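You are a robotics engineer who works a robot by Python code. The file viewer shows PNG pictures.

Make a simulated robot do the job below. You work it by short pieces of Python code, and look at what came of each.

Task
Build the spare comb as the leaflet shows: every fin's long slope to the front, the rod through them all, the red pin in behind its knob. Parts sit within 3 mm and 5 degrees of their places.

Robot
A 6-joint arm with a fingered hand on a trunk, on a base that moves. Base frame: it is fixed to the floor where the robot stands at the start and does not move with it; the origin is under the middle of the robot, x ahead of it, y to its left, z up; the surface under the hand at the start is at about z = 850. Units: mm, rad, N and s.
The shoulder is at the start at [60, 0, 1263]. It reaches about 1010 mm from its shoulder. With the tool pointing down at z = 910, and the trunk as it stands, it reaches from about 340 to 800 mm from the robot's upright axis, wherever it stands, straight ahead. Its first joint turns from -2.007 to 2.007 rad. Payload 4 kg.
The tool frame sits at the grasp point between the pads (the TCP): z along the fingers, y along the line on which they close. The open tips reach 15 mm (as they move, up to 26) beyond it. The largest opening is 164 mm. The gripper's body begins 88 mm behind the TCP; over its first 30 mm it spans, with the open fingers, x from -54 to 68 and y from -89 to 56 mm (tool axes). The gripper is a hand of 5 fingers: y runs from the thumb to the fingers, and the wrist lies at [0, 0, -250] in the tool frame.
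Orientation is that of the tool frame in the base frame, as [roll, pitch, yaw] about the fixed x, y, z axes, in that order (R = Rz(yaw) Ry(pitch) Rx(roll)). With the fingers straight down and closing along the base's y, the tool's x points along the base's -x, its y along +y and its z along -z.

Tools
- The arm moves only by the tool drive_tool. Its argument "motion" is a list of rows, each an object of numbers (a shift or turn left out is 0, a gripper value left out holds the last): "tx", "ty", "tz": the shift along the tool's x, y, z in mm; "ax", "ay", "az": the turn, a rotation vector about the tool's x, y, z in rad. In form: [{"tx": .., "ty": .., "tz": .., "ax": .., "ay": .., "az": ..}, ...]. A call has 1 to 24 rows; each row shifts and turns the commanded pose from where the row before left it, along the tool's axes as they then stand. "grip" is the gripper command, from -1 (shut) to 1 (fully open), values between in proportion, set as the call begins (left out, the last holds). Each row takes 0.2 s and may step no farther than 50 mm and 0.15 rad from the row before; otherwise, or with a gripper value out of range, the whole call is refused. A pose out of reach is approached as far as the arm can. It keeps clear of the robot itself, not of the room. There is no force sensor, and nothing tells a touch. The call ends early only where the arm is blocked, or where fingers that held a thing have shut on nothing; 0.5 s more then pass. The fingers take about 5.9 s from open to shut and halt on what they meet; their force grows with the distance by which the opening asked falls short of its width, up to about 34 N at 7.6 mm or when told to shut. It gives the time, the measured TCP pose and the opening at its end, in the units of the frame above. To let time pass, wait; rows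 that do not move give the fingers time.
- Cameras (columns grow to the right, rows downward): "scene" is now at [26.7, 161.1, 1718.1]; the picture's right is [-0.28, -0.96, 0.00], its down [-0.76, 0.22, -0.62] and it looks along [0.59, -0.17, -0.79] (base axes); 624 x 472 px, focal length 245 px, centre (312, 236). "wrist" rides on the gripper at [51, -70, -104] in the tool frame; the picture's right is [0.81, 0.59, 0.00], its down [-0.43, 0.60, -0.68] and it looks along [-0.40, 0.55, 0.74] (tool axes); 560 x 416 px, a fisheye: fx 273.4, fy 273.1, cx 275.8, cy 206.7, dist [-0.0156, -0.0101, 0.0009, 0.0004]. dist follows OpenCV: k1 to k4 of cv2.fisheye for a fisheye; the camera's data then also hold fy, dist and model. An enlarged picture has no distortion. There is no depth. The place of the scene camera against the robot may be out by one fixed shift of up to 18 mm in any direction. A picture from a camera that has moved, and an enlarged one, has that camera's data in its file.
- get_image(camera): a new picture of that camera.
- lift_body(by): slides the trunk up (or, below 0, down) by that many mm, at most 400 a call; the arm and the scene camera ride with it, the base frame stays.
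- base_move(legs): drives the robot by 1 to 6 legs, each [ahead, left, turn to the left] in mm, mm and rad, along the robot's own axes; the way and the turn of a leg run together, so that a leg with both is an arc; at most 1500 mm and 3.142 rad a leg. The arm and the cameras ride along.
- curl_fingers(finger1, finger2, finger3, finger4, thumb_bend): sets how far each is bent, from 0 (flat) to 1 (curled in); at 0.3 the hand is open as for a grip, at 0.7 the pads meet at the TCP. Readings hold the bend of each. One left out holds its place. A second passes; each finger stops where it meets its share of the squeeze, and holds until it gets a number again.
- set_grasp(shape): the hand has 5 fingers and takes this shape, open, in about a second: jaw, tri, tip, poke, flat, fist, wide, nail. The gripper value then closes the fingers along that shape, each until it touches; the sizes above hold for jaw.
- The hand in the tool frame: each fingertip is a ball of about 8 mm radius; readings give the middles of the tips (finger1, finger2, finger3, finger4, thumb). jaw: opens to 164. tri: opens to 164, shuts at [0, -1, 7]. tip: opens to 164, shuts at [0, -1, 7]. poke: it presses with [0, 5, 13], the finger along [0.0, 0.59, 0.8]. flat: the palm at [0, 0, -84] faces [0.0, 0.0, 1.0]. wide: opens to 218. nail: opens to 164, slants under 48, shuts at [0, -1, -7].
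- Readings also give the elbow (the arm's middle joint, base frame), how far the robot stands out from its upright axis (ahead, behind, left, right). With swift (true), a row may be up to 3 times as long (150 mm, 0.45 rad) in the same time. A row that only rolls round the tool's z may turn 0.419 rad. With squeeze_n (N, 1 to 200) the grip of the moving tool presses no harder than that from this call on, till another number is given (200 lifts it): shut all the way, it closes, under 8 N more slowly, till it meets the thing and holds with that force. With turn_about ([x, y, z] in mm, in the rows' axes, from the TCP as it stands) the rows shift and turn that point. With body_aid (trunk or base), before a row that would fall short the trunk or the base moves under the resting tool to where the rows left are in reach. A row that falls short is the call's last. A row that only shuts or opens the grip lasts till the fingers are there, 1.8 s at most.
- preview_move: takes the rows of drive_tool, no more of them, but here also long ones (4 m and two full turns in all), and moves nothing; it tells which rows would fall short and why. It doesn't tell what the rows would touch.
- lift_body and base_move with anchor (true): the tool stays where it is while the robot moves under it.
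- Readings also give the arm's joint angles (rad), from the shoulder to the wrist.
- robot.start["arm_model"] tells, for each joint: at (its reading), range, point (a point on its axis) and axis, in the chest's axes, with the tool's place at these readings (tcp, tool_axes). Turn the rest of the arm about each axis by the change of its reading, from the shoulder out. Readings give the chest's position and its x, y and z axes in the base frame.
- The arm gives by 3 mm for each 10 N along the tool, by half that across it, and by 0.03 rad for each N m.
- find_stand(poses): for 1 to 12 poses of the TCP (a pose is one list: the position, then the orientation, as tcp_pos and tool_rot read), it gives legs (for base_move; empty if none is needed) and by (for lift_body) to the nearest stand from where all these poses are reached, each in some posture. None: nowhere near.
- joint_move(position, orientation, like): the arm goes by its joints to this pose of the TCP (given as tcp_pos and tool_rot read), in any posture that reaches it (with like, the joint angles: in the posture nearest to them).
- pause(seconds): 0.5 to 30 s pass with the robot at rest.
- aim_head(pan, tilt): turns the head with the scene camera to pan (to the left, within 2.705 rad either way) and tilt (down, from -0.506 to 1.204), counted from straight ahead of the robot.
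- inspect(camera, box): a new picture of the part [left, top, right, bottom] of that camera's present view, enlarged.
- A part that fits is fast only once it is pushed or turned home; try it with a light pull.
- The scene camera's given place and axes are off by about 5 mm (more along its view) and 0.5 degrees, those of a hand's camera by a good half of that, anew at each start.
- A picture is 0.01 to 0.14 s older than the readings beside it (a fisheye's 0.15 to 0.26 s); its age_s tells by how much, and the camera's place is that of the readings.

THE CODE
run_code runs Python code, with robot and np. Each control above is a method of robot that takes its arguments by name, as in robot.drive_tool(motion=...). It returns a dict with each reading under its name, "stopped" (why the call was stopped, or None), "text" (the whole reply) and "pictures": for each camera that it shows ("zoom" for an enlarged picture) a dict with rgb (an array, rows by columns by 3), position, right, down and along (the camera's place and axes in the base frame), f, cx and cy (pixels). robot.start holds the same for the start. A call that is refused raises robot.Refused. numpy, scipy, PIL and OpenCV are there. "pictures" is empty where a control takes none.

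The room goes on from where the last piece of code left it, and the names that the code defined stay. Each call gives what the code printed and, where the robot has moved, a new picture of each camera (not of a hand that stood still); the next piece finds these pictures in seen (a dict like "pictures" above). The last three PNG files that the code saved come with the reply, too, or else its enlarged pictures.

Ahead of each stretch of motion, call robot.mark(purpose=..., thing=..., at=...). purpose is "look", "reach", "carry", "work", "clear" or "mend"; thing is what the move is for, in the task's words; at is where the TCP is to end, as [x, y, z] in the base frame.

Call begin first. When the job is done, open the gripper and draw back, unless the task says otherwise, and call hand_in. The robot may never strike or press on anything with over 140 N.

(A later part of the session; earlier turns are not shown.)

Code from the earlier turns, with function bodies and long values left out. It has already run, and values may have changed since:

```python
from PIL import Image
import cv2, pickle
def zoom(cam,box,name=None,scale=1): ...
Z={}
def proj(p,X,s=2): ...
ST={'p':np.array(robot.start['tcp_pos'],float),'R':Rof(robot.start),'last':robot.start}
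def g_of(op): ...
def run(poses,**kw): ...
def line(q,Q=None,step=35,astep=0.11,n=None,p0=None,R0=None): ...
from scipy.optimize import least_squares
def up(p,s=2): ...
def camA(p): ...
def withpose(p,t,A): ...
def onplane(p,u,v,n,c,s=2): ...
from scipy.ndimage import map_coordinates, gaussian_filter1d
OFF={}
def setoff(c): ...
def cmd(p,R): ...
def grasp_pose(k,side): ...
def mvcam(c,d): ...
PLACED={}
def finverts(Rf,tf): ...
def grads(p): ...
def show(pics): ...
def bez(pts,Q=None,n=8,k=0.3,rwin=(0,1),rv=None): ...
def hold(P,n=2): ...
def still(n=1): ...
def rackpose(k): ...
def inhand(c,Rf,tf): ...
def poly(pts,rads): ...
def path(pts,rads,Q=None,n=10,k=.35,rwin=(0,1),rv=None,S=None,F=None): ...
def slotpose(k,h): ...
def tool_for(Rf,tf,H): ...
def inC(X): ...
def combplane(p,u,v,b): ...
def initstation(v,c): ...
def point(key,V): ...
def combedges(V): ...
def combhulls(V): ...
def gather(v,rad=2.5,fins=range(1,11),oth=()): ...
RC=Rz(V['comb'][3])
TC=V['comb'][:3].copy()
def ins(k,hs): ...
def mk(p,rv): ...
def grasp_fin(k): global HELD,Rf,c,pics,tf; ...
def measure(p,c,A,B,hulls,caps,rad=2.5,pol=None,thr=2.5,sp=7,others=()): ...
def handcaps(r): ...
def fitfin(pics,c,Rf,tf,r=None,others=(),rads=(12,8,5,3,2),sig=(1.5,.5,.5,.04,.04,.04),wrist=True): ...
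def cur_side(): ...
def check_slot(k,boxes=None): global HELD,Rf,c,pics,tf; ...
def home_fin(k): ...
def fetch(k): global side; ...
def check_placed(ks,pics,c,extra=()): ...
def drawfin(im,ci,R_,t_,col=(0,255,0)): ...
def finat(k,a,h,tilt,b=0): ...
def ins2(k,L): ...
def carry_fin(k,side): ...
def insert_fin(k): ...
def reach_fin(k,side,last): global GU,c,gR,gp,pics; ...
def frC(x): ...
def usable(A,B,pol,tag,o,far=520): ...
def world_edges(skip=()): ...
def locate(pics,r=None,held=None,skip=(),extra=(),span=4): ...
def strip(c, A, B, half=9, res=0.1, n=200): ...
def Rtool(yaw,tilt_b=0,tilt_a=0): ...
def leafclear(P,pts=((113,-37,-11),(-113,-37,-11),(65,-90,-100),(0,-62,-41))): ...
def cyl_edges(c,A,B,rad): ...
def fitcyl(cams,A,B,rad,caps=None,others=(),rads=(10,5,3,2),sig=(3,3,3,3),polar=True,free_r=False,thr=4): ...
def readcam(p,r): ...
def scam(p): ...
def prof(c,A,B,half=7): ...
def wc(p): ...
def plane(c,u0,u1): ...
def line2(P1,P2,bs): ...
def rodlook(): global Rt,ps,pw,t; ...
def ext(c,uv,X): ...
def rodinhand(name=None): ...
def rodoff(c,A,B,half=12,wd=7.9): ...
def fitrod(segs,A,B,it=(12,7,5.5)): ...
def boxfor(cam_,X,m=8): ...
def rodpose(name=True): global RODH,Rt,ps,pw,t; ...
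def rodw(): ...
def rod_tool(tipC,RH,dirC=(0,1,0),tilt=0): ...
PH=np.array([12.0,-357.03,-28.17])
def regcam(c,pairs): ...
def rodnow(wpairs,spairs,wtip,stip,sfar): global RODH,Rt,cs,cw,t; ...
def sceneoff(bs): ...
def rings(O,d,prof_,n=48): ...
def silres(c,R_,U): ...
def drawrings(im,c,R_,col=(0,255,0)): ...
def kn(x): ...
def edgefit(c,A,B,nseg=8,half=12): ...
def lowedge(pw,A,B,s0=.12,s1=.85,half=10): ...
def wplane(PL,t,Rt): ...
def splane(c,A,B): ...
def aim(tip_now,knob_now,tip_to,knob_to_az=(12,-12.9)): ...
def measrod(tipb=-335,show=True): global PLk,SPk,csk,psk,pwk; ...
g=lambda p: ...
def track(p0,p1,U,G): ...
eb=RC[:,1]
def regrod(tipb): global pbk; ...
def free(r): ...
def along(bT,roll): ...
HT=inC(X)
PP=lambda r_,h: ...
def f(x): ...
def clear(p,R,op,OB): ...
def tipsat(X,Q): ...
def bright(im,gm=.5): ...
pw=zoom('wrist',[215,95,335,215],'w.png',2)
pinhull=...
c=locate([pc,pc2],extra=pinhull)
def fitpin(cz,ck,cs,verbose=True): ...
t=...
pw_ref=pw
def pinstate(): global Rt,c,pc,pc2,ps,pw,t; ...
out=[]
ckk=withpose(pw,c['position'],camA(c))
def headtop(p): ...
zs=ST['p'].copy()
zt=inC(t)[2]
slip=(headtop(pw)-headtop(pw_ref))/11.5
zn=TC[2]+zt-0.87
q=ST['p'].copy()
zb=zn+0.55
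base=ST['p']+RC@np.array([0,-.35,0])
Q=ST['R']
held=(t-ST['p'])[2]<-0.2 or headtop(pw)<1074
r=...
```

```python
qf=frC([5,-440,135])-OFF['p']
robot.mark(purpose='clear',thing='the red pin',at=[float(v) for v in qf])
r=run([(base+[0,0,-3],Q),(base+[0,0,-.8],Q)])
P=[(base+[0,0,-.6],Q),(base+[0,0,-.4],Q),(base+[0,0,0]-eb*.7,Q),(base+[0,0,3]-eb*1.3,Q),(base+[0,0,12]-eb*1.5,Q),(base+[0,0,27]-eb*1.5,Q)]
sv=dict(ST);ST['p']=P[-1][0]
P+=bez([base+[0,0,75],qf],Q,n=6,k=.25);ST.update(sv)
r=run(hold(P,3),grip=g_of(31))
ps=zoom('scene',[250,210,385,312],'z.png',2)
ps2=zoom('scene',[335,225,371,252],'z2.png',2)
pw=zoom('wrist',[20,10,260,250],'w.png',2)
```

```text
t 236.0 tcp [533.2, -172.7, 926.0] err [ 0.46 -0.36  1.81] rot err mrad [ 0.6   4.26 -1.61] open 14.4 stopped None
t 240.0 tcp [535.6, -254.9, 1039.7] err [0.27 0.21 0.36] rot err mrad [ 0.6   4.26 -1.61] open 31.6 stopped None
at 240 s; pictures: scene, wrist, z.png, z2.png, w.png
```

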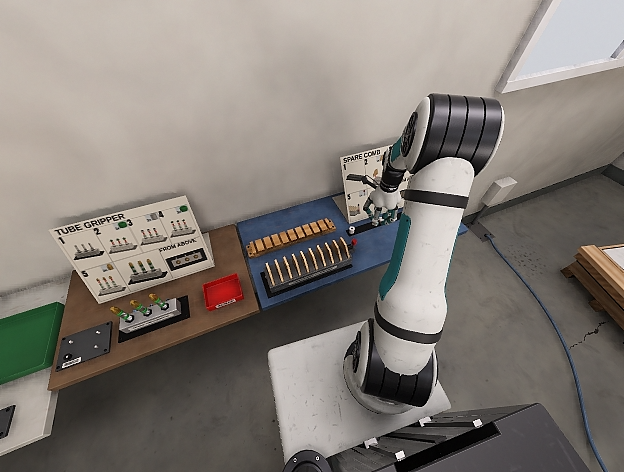

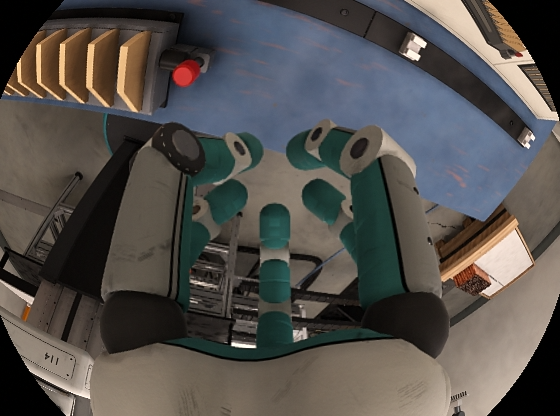

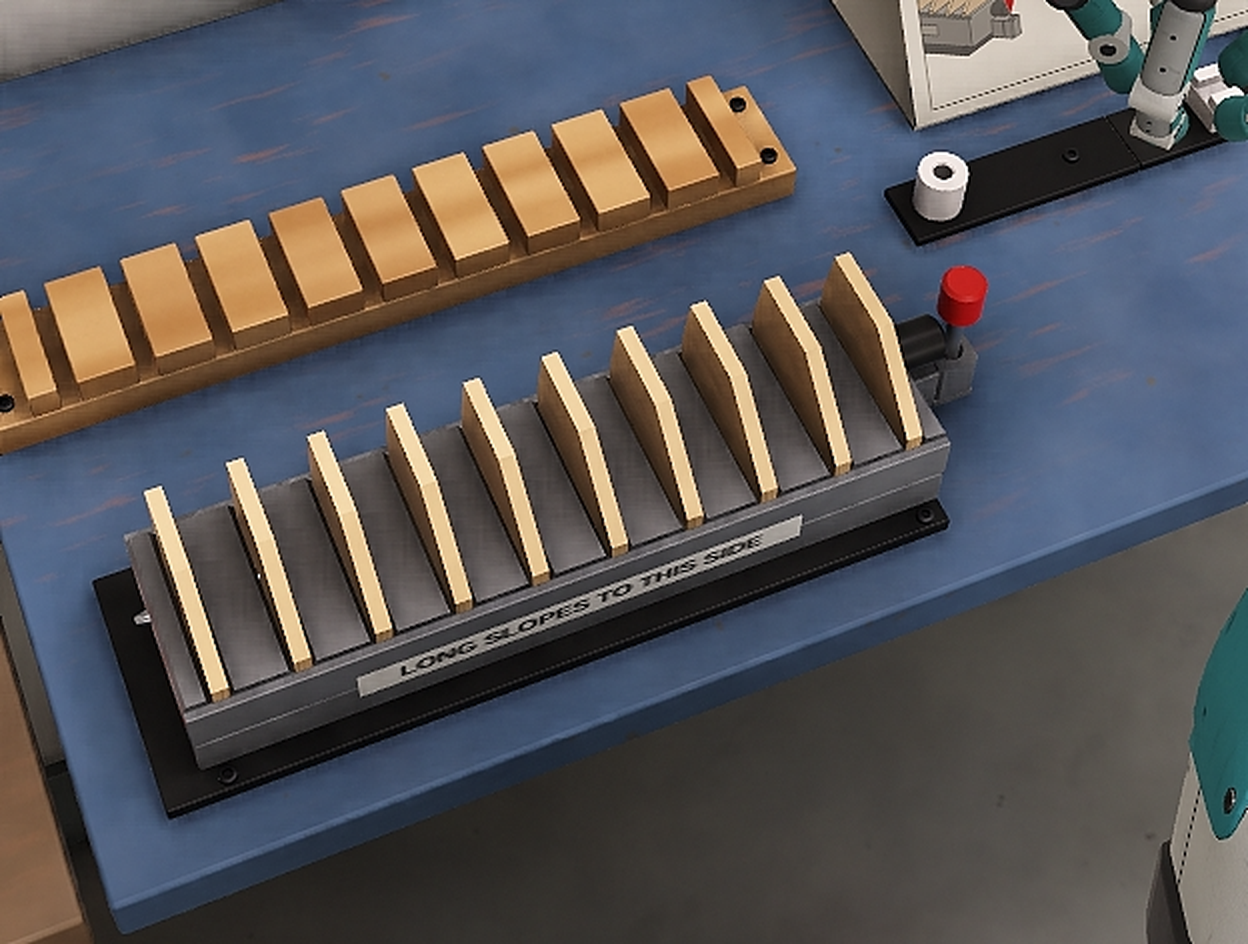

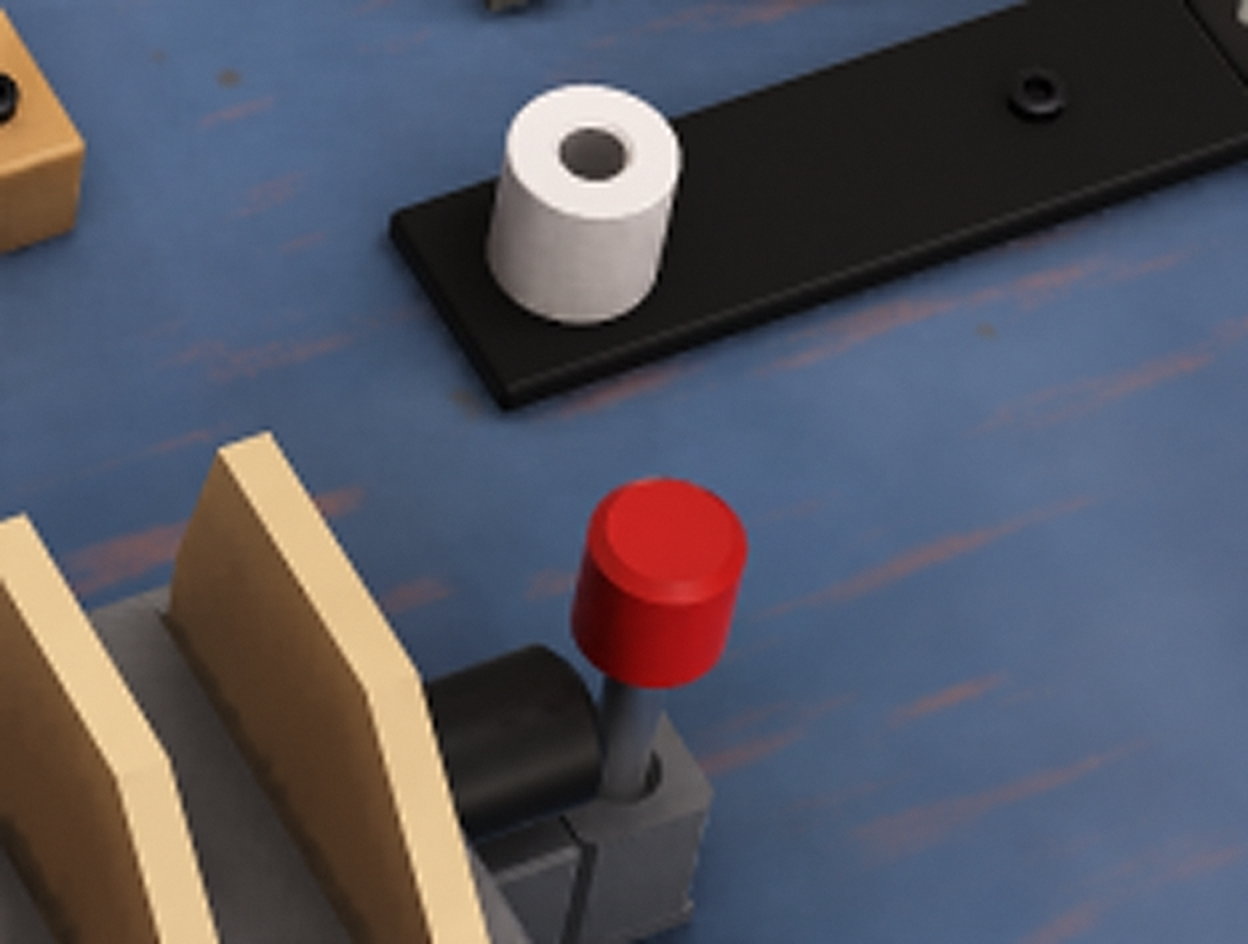

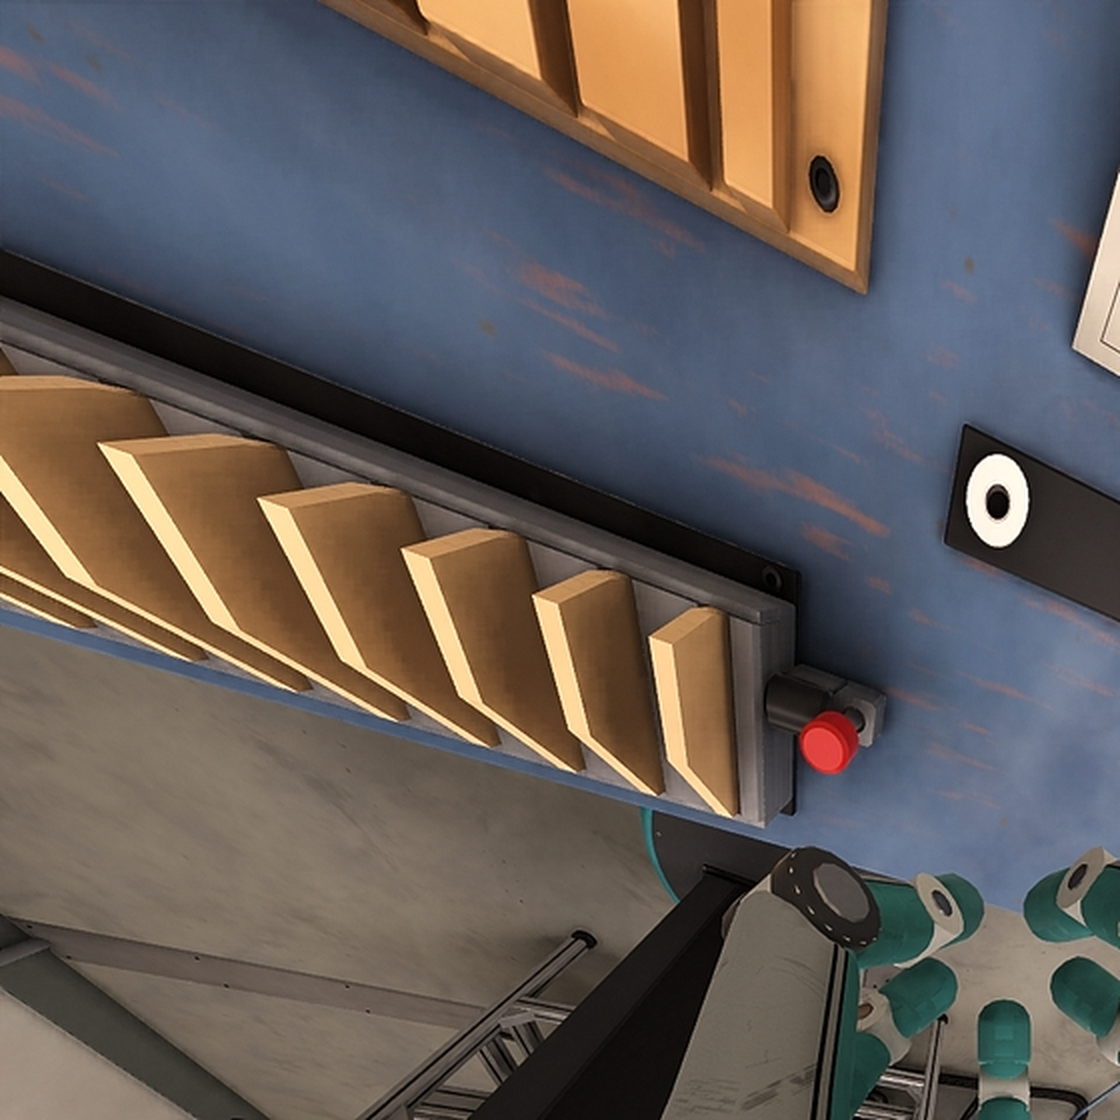

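```python
pz=zoom('wrist',[145,25,225,105],None,2)
c=locate([pw,pz],extra=pinhull);cz=withpose(pz,c['position'],camA(c))
cs=regcam(scam(ps2),[(HT,np.array([594,152.])),(np.array([34.9,-310.6,39.7]),np.array([269,432.]))])
def redhull(p):
    im=up(p).astype(int);m=((im[...,0]-im[...,1])>45)&(im[...,1]<.45*im[...,0]);cn=max(cv2.findContours(m.astype(np.uint8),0,1)[0],key=cv2.contourArea);return cn[::12,0].astype(float)+.5
H1,H2=redhull(pz),redhull(ps2)
def geo(x):
    d=np.array([12,-357.03,-39])-x;return rings(frC(x),RC@d,PP(10,22))
s=least_squares(lambda x:np.r_[silres(cz,geo(x),H1),silres(cs,geo(x),H2)],[12,-357,24.],loss='soft_l1');print('pin top',s.x,'tilt deg',np.degrees(np.hypot(s.x[0]-12,s.x[1]+357.03)/63),'rms',s.fun.std())
im=bright(up(pz),.7);drawrings(im,cz,geo(s.x)+rings(frC([12,-323.2,-13.4]),-eb,[(0,9),(2,11),(24,11),(26,9)]));Image.fromarray(im).save('w.png')
im=up(ps);cS=withpose(scam(ps),cs['position'],camA(cs)@camA(scam(ps2)).T@camA(scam(ps)))
for k in PLACED:
    Vv=finverts(*PLACED[k])
    for sd_ in 'LR': cv2.polylines(im,[np.round((proj(cS,np.array([Vv[(n,sd_)] for n in ('S0','T0','T1')]))-.5)*16).astype(np.int32)],False,(0,200,0),1,cv2.LINE_AA,4)
Image.fromarray(im).save('z.png')
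a=robot.start['pictures']['scene']['rgb'];b=robot.get_image(camera='scene')['pictures']['scene']['rgb'];Image.fromarray(np.hstack([a,b])).save('ab.png')
```

```text
locate: d [0.62 1.52 0.4 ] [-2.97 -2.95  0.68] sd [0.32 0.17 0.18] n 656 good 0.92
reg [-0.41  0.39 -0.1 ] [-0.88 -0.13  0.21] res [ 0.53 -0.94 -0.53  0.93]
pin top [  11.83 -356.74   24.06] tilt deg 0.304120755725885 rms 3.3281973034428924
at 240 s; pictures: w.png, z.png, ab.png
```

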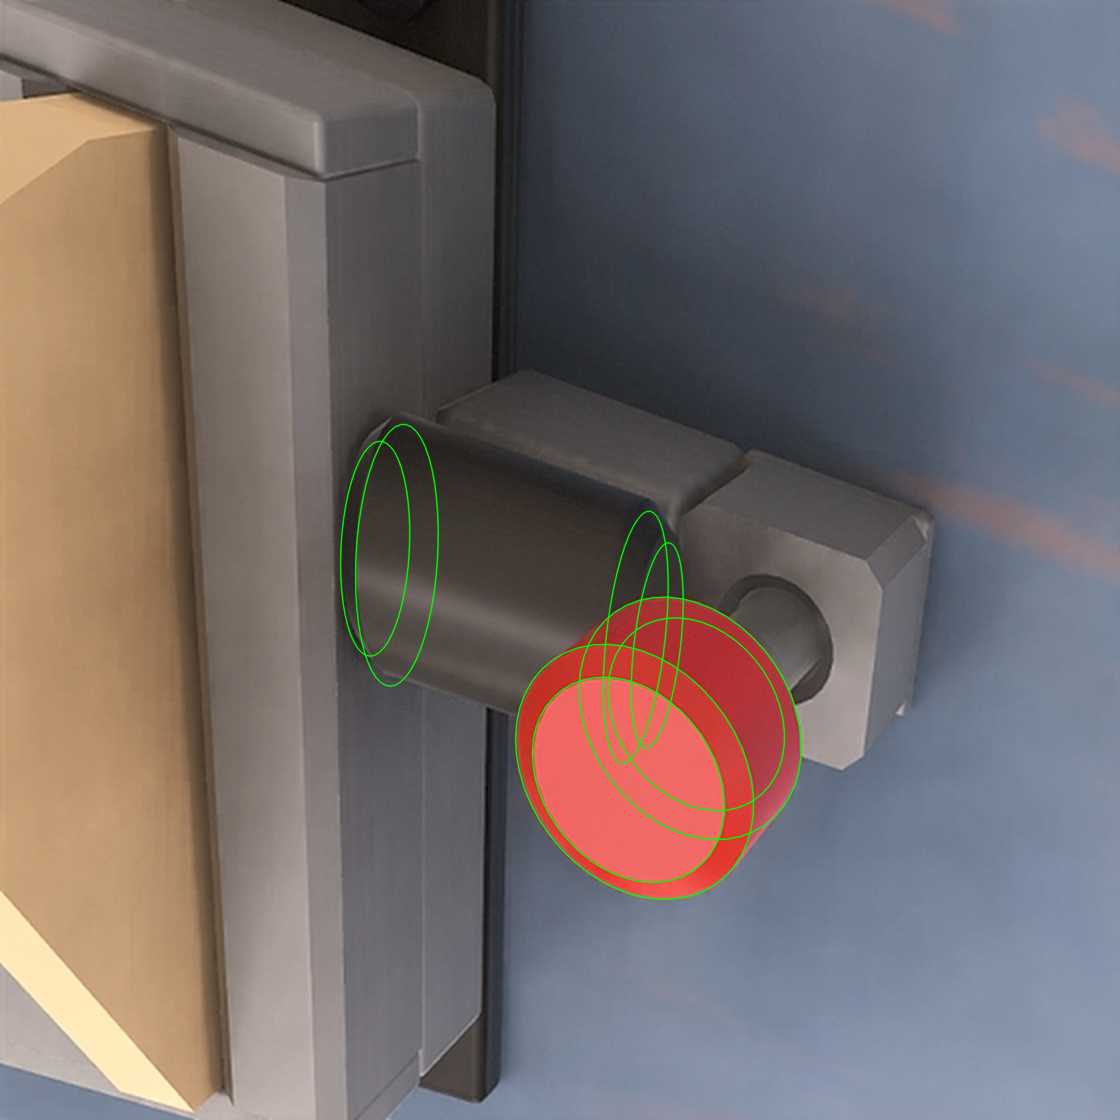

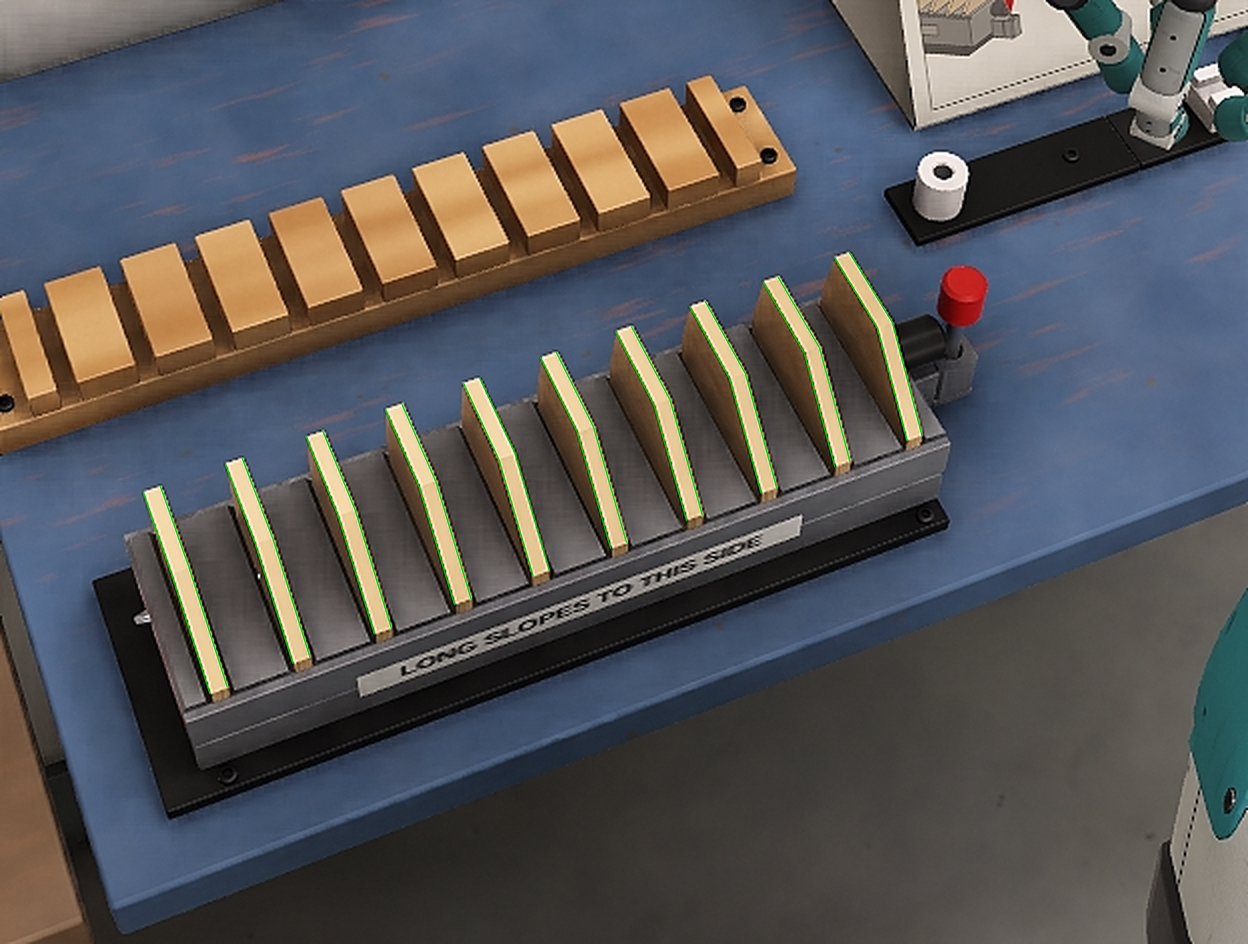

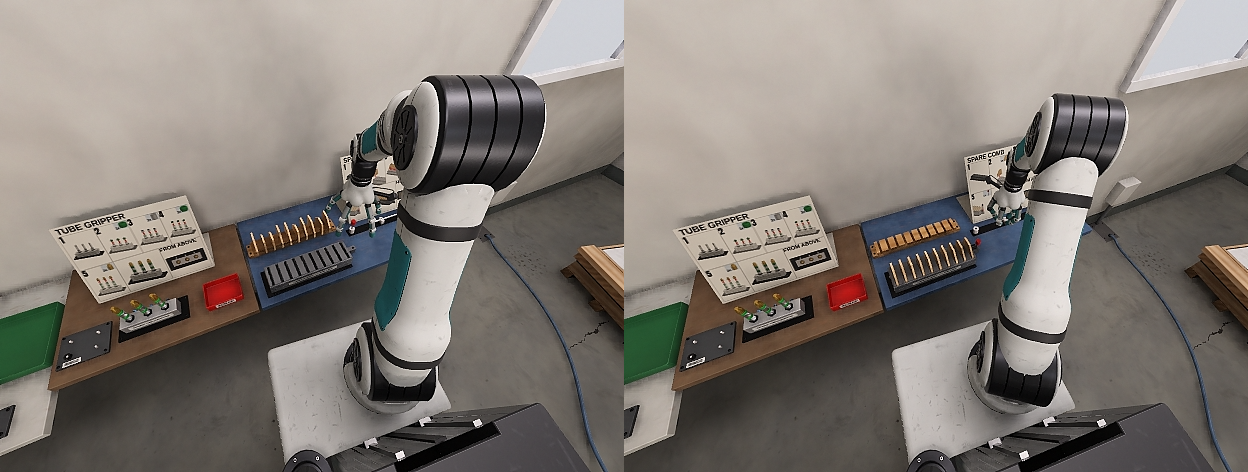

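Request:
hand_in()

```text
Handed in.
```

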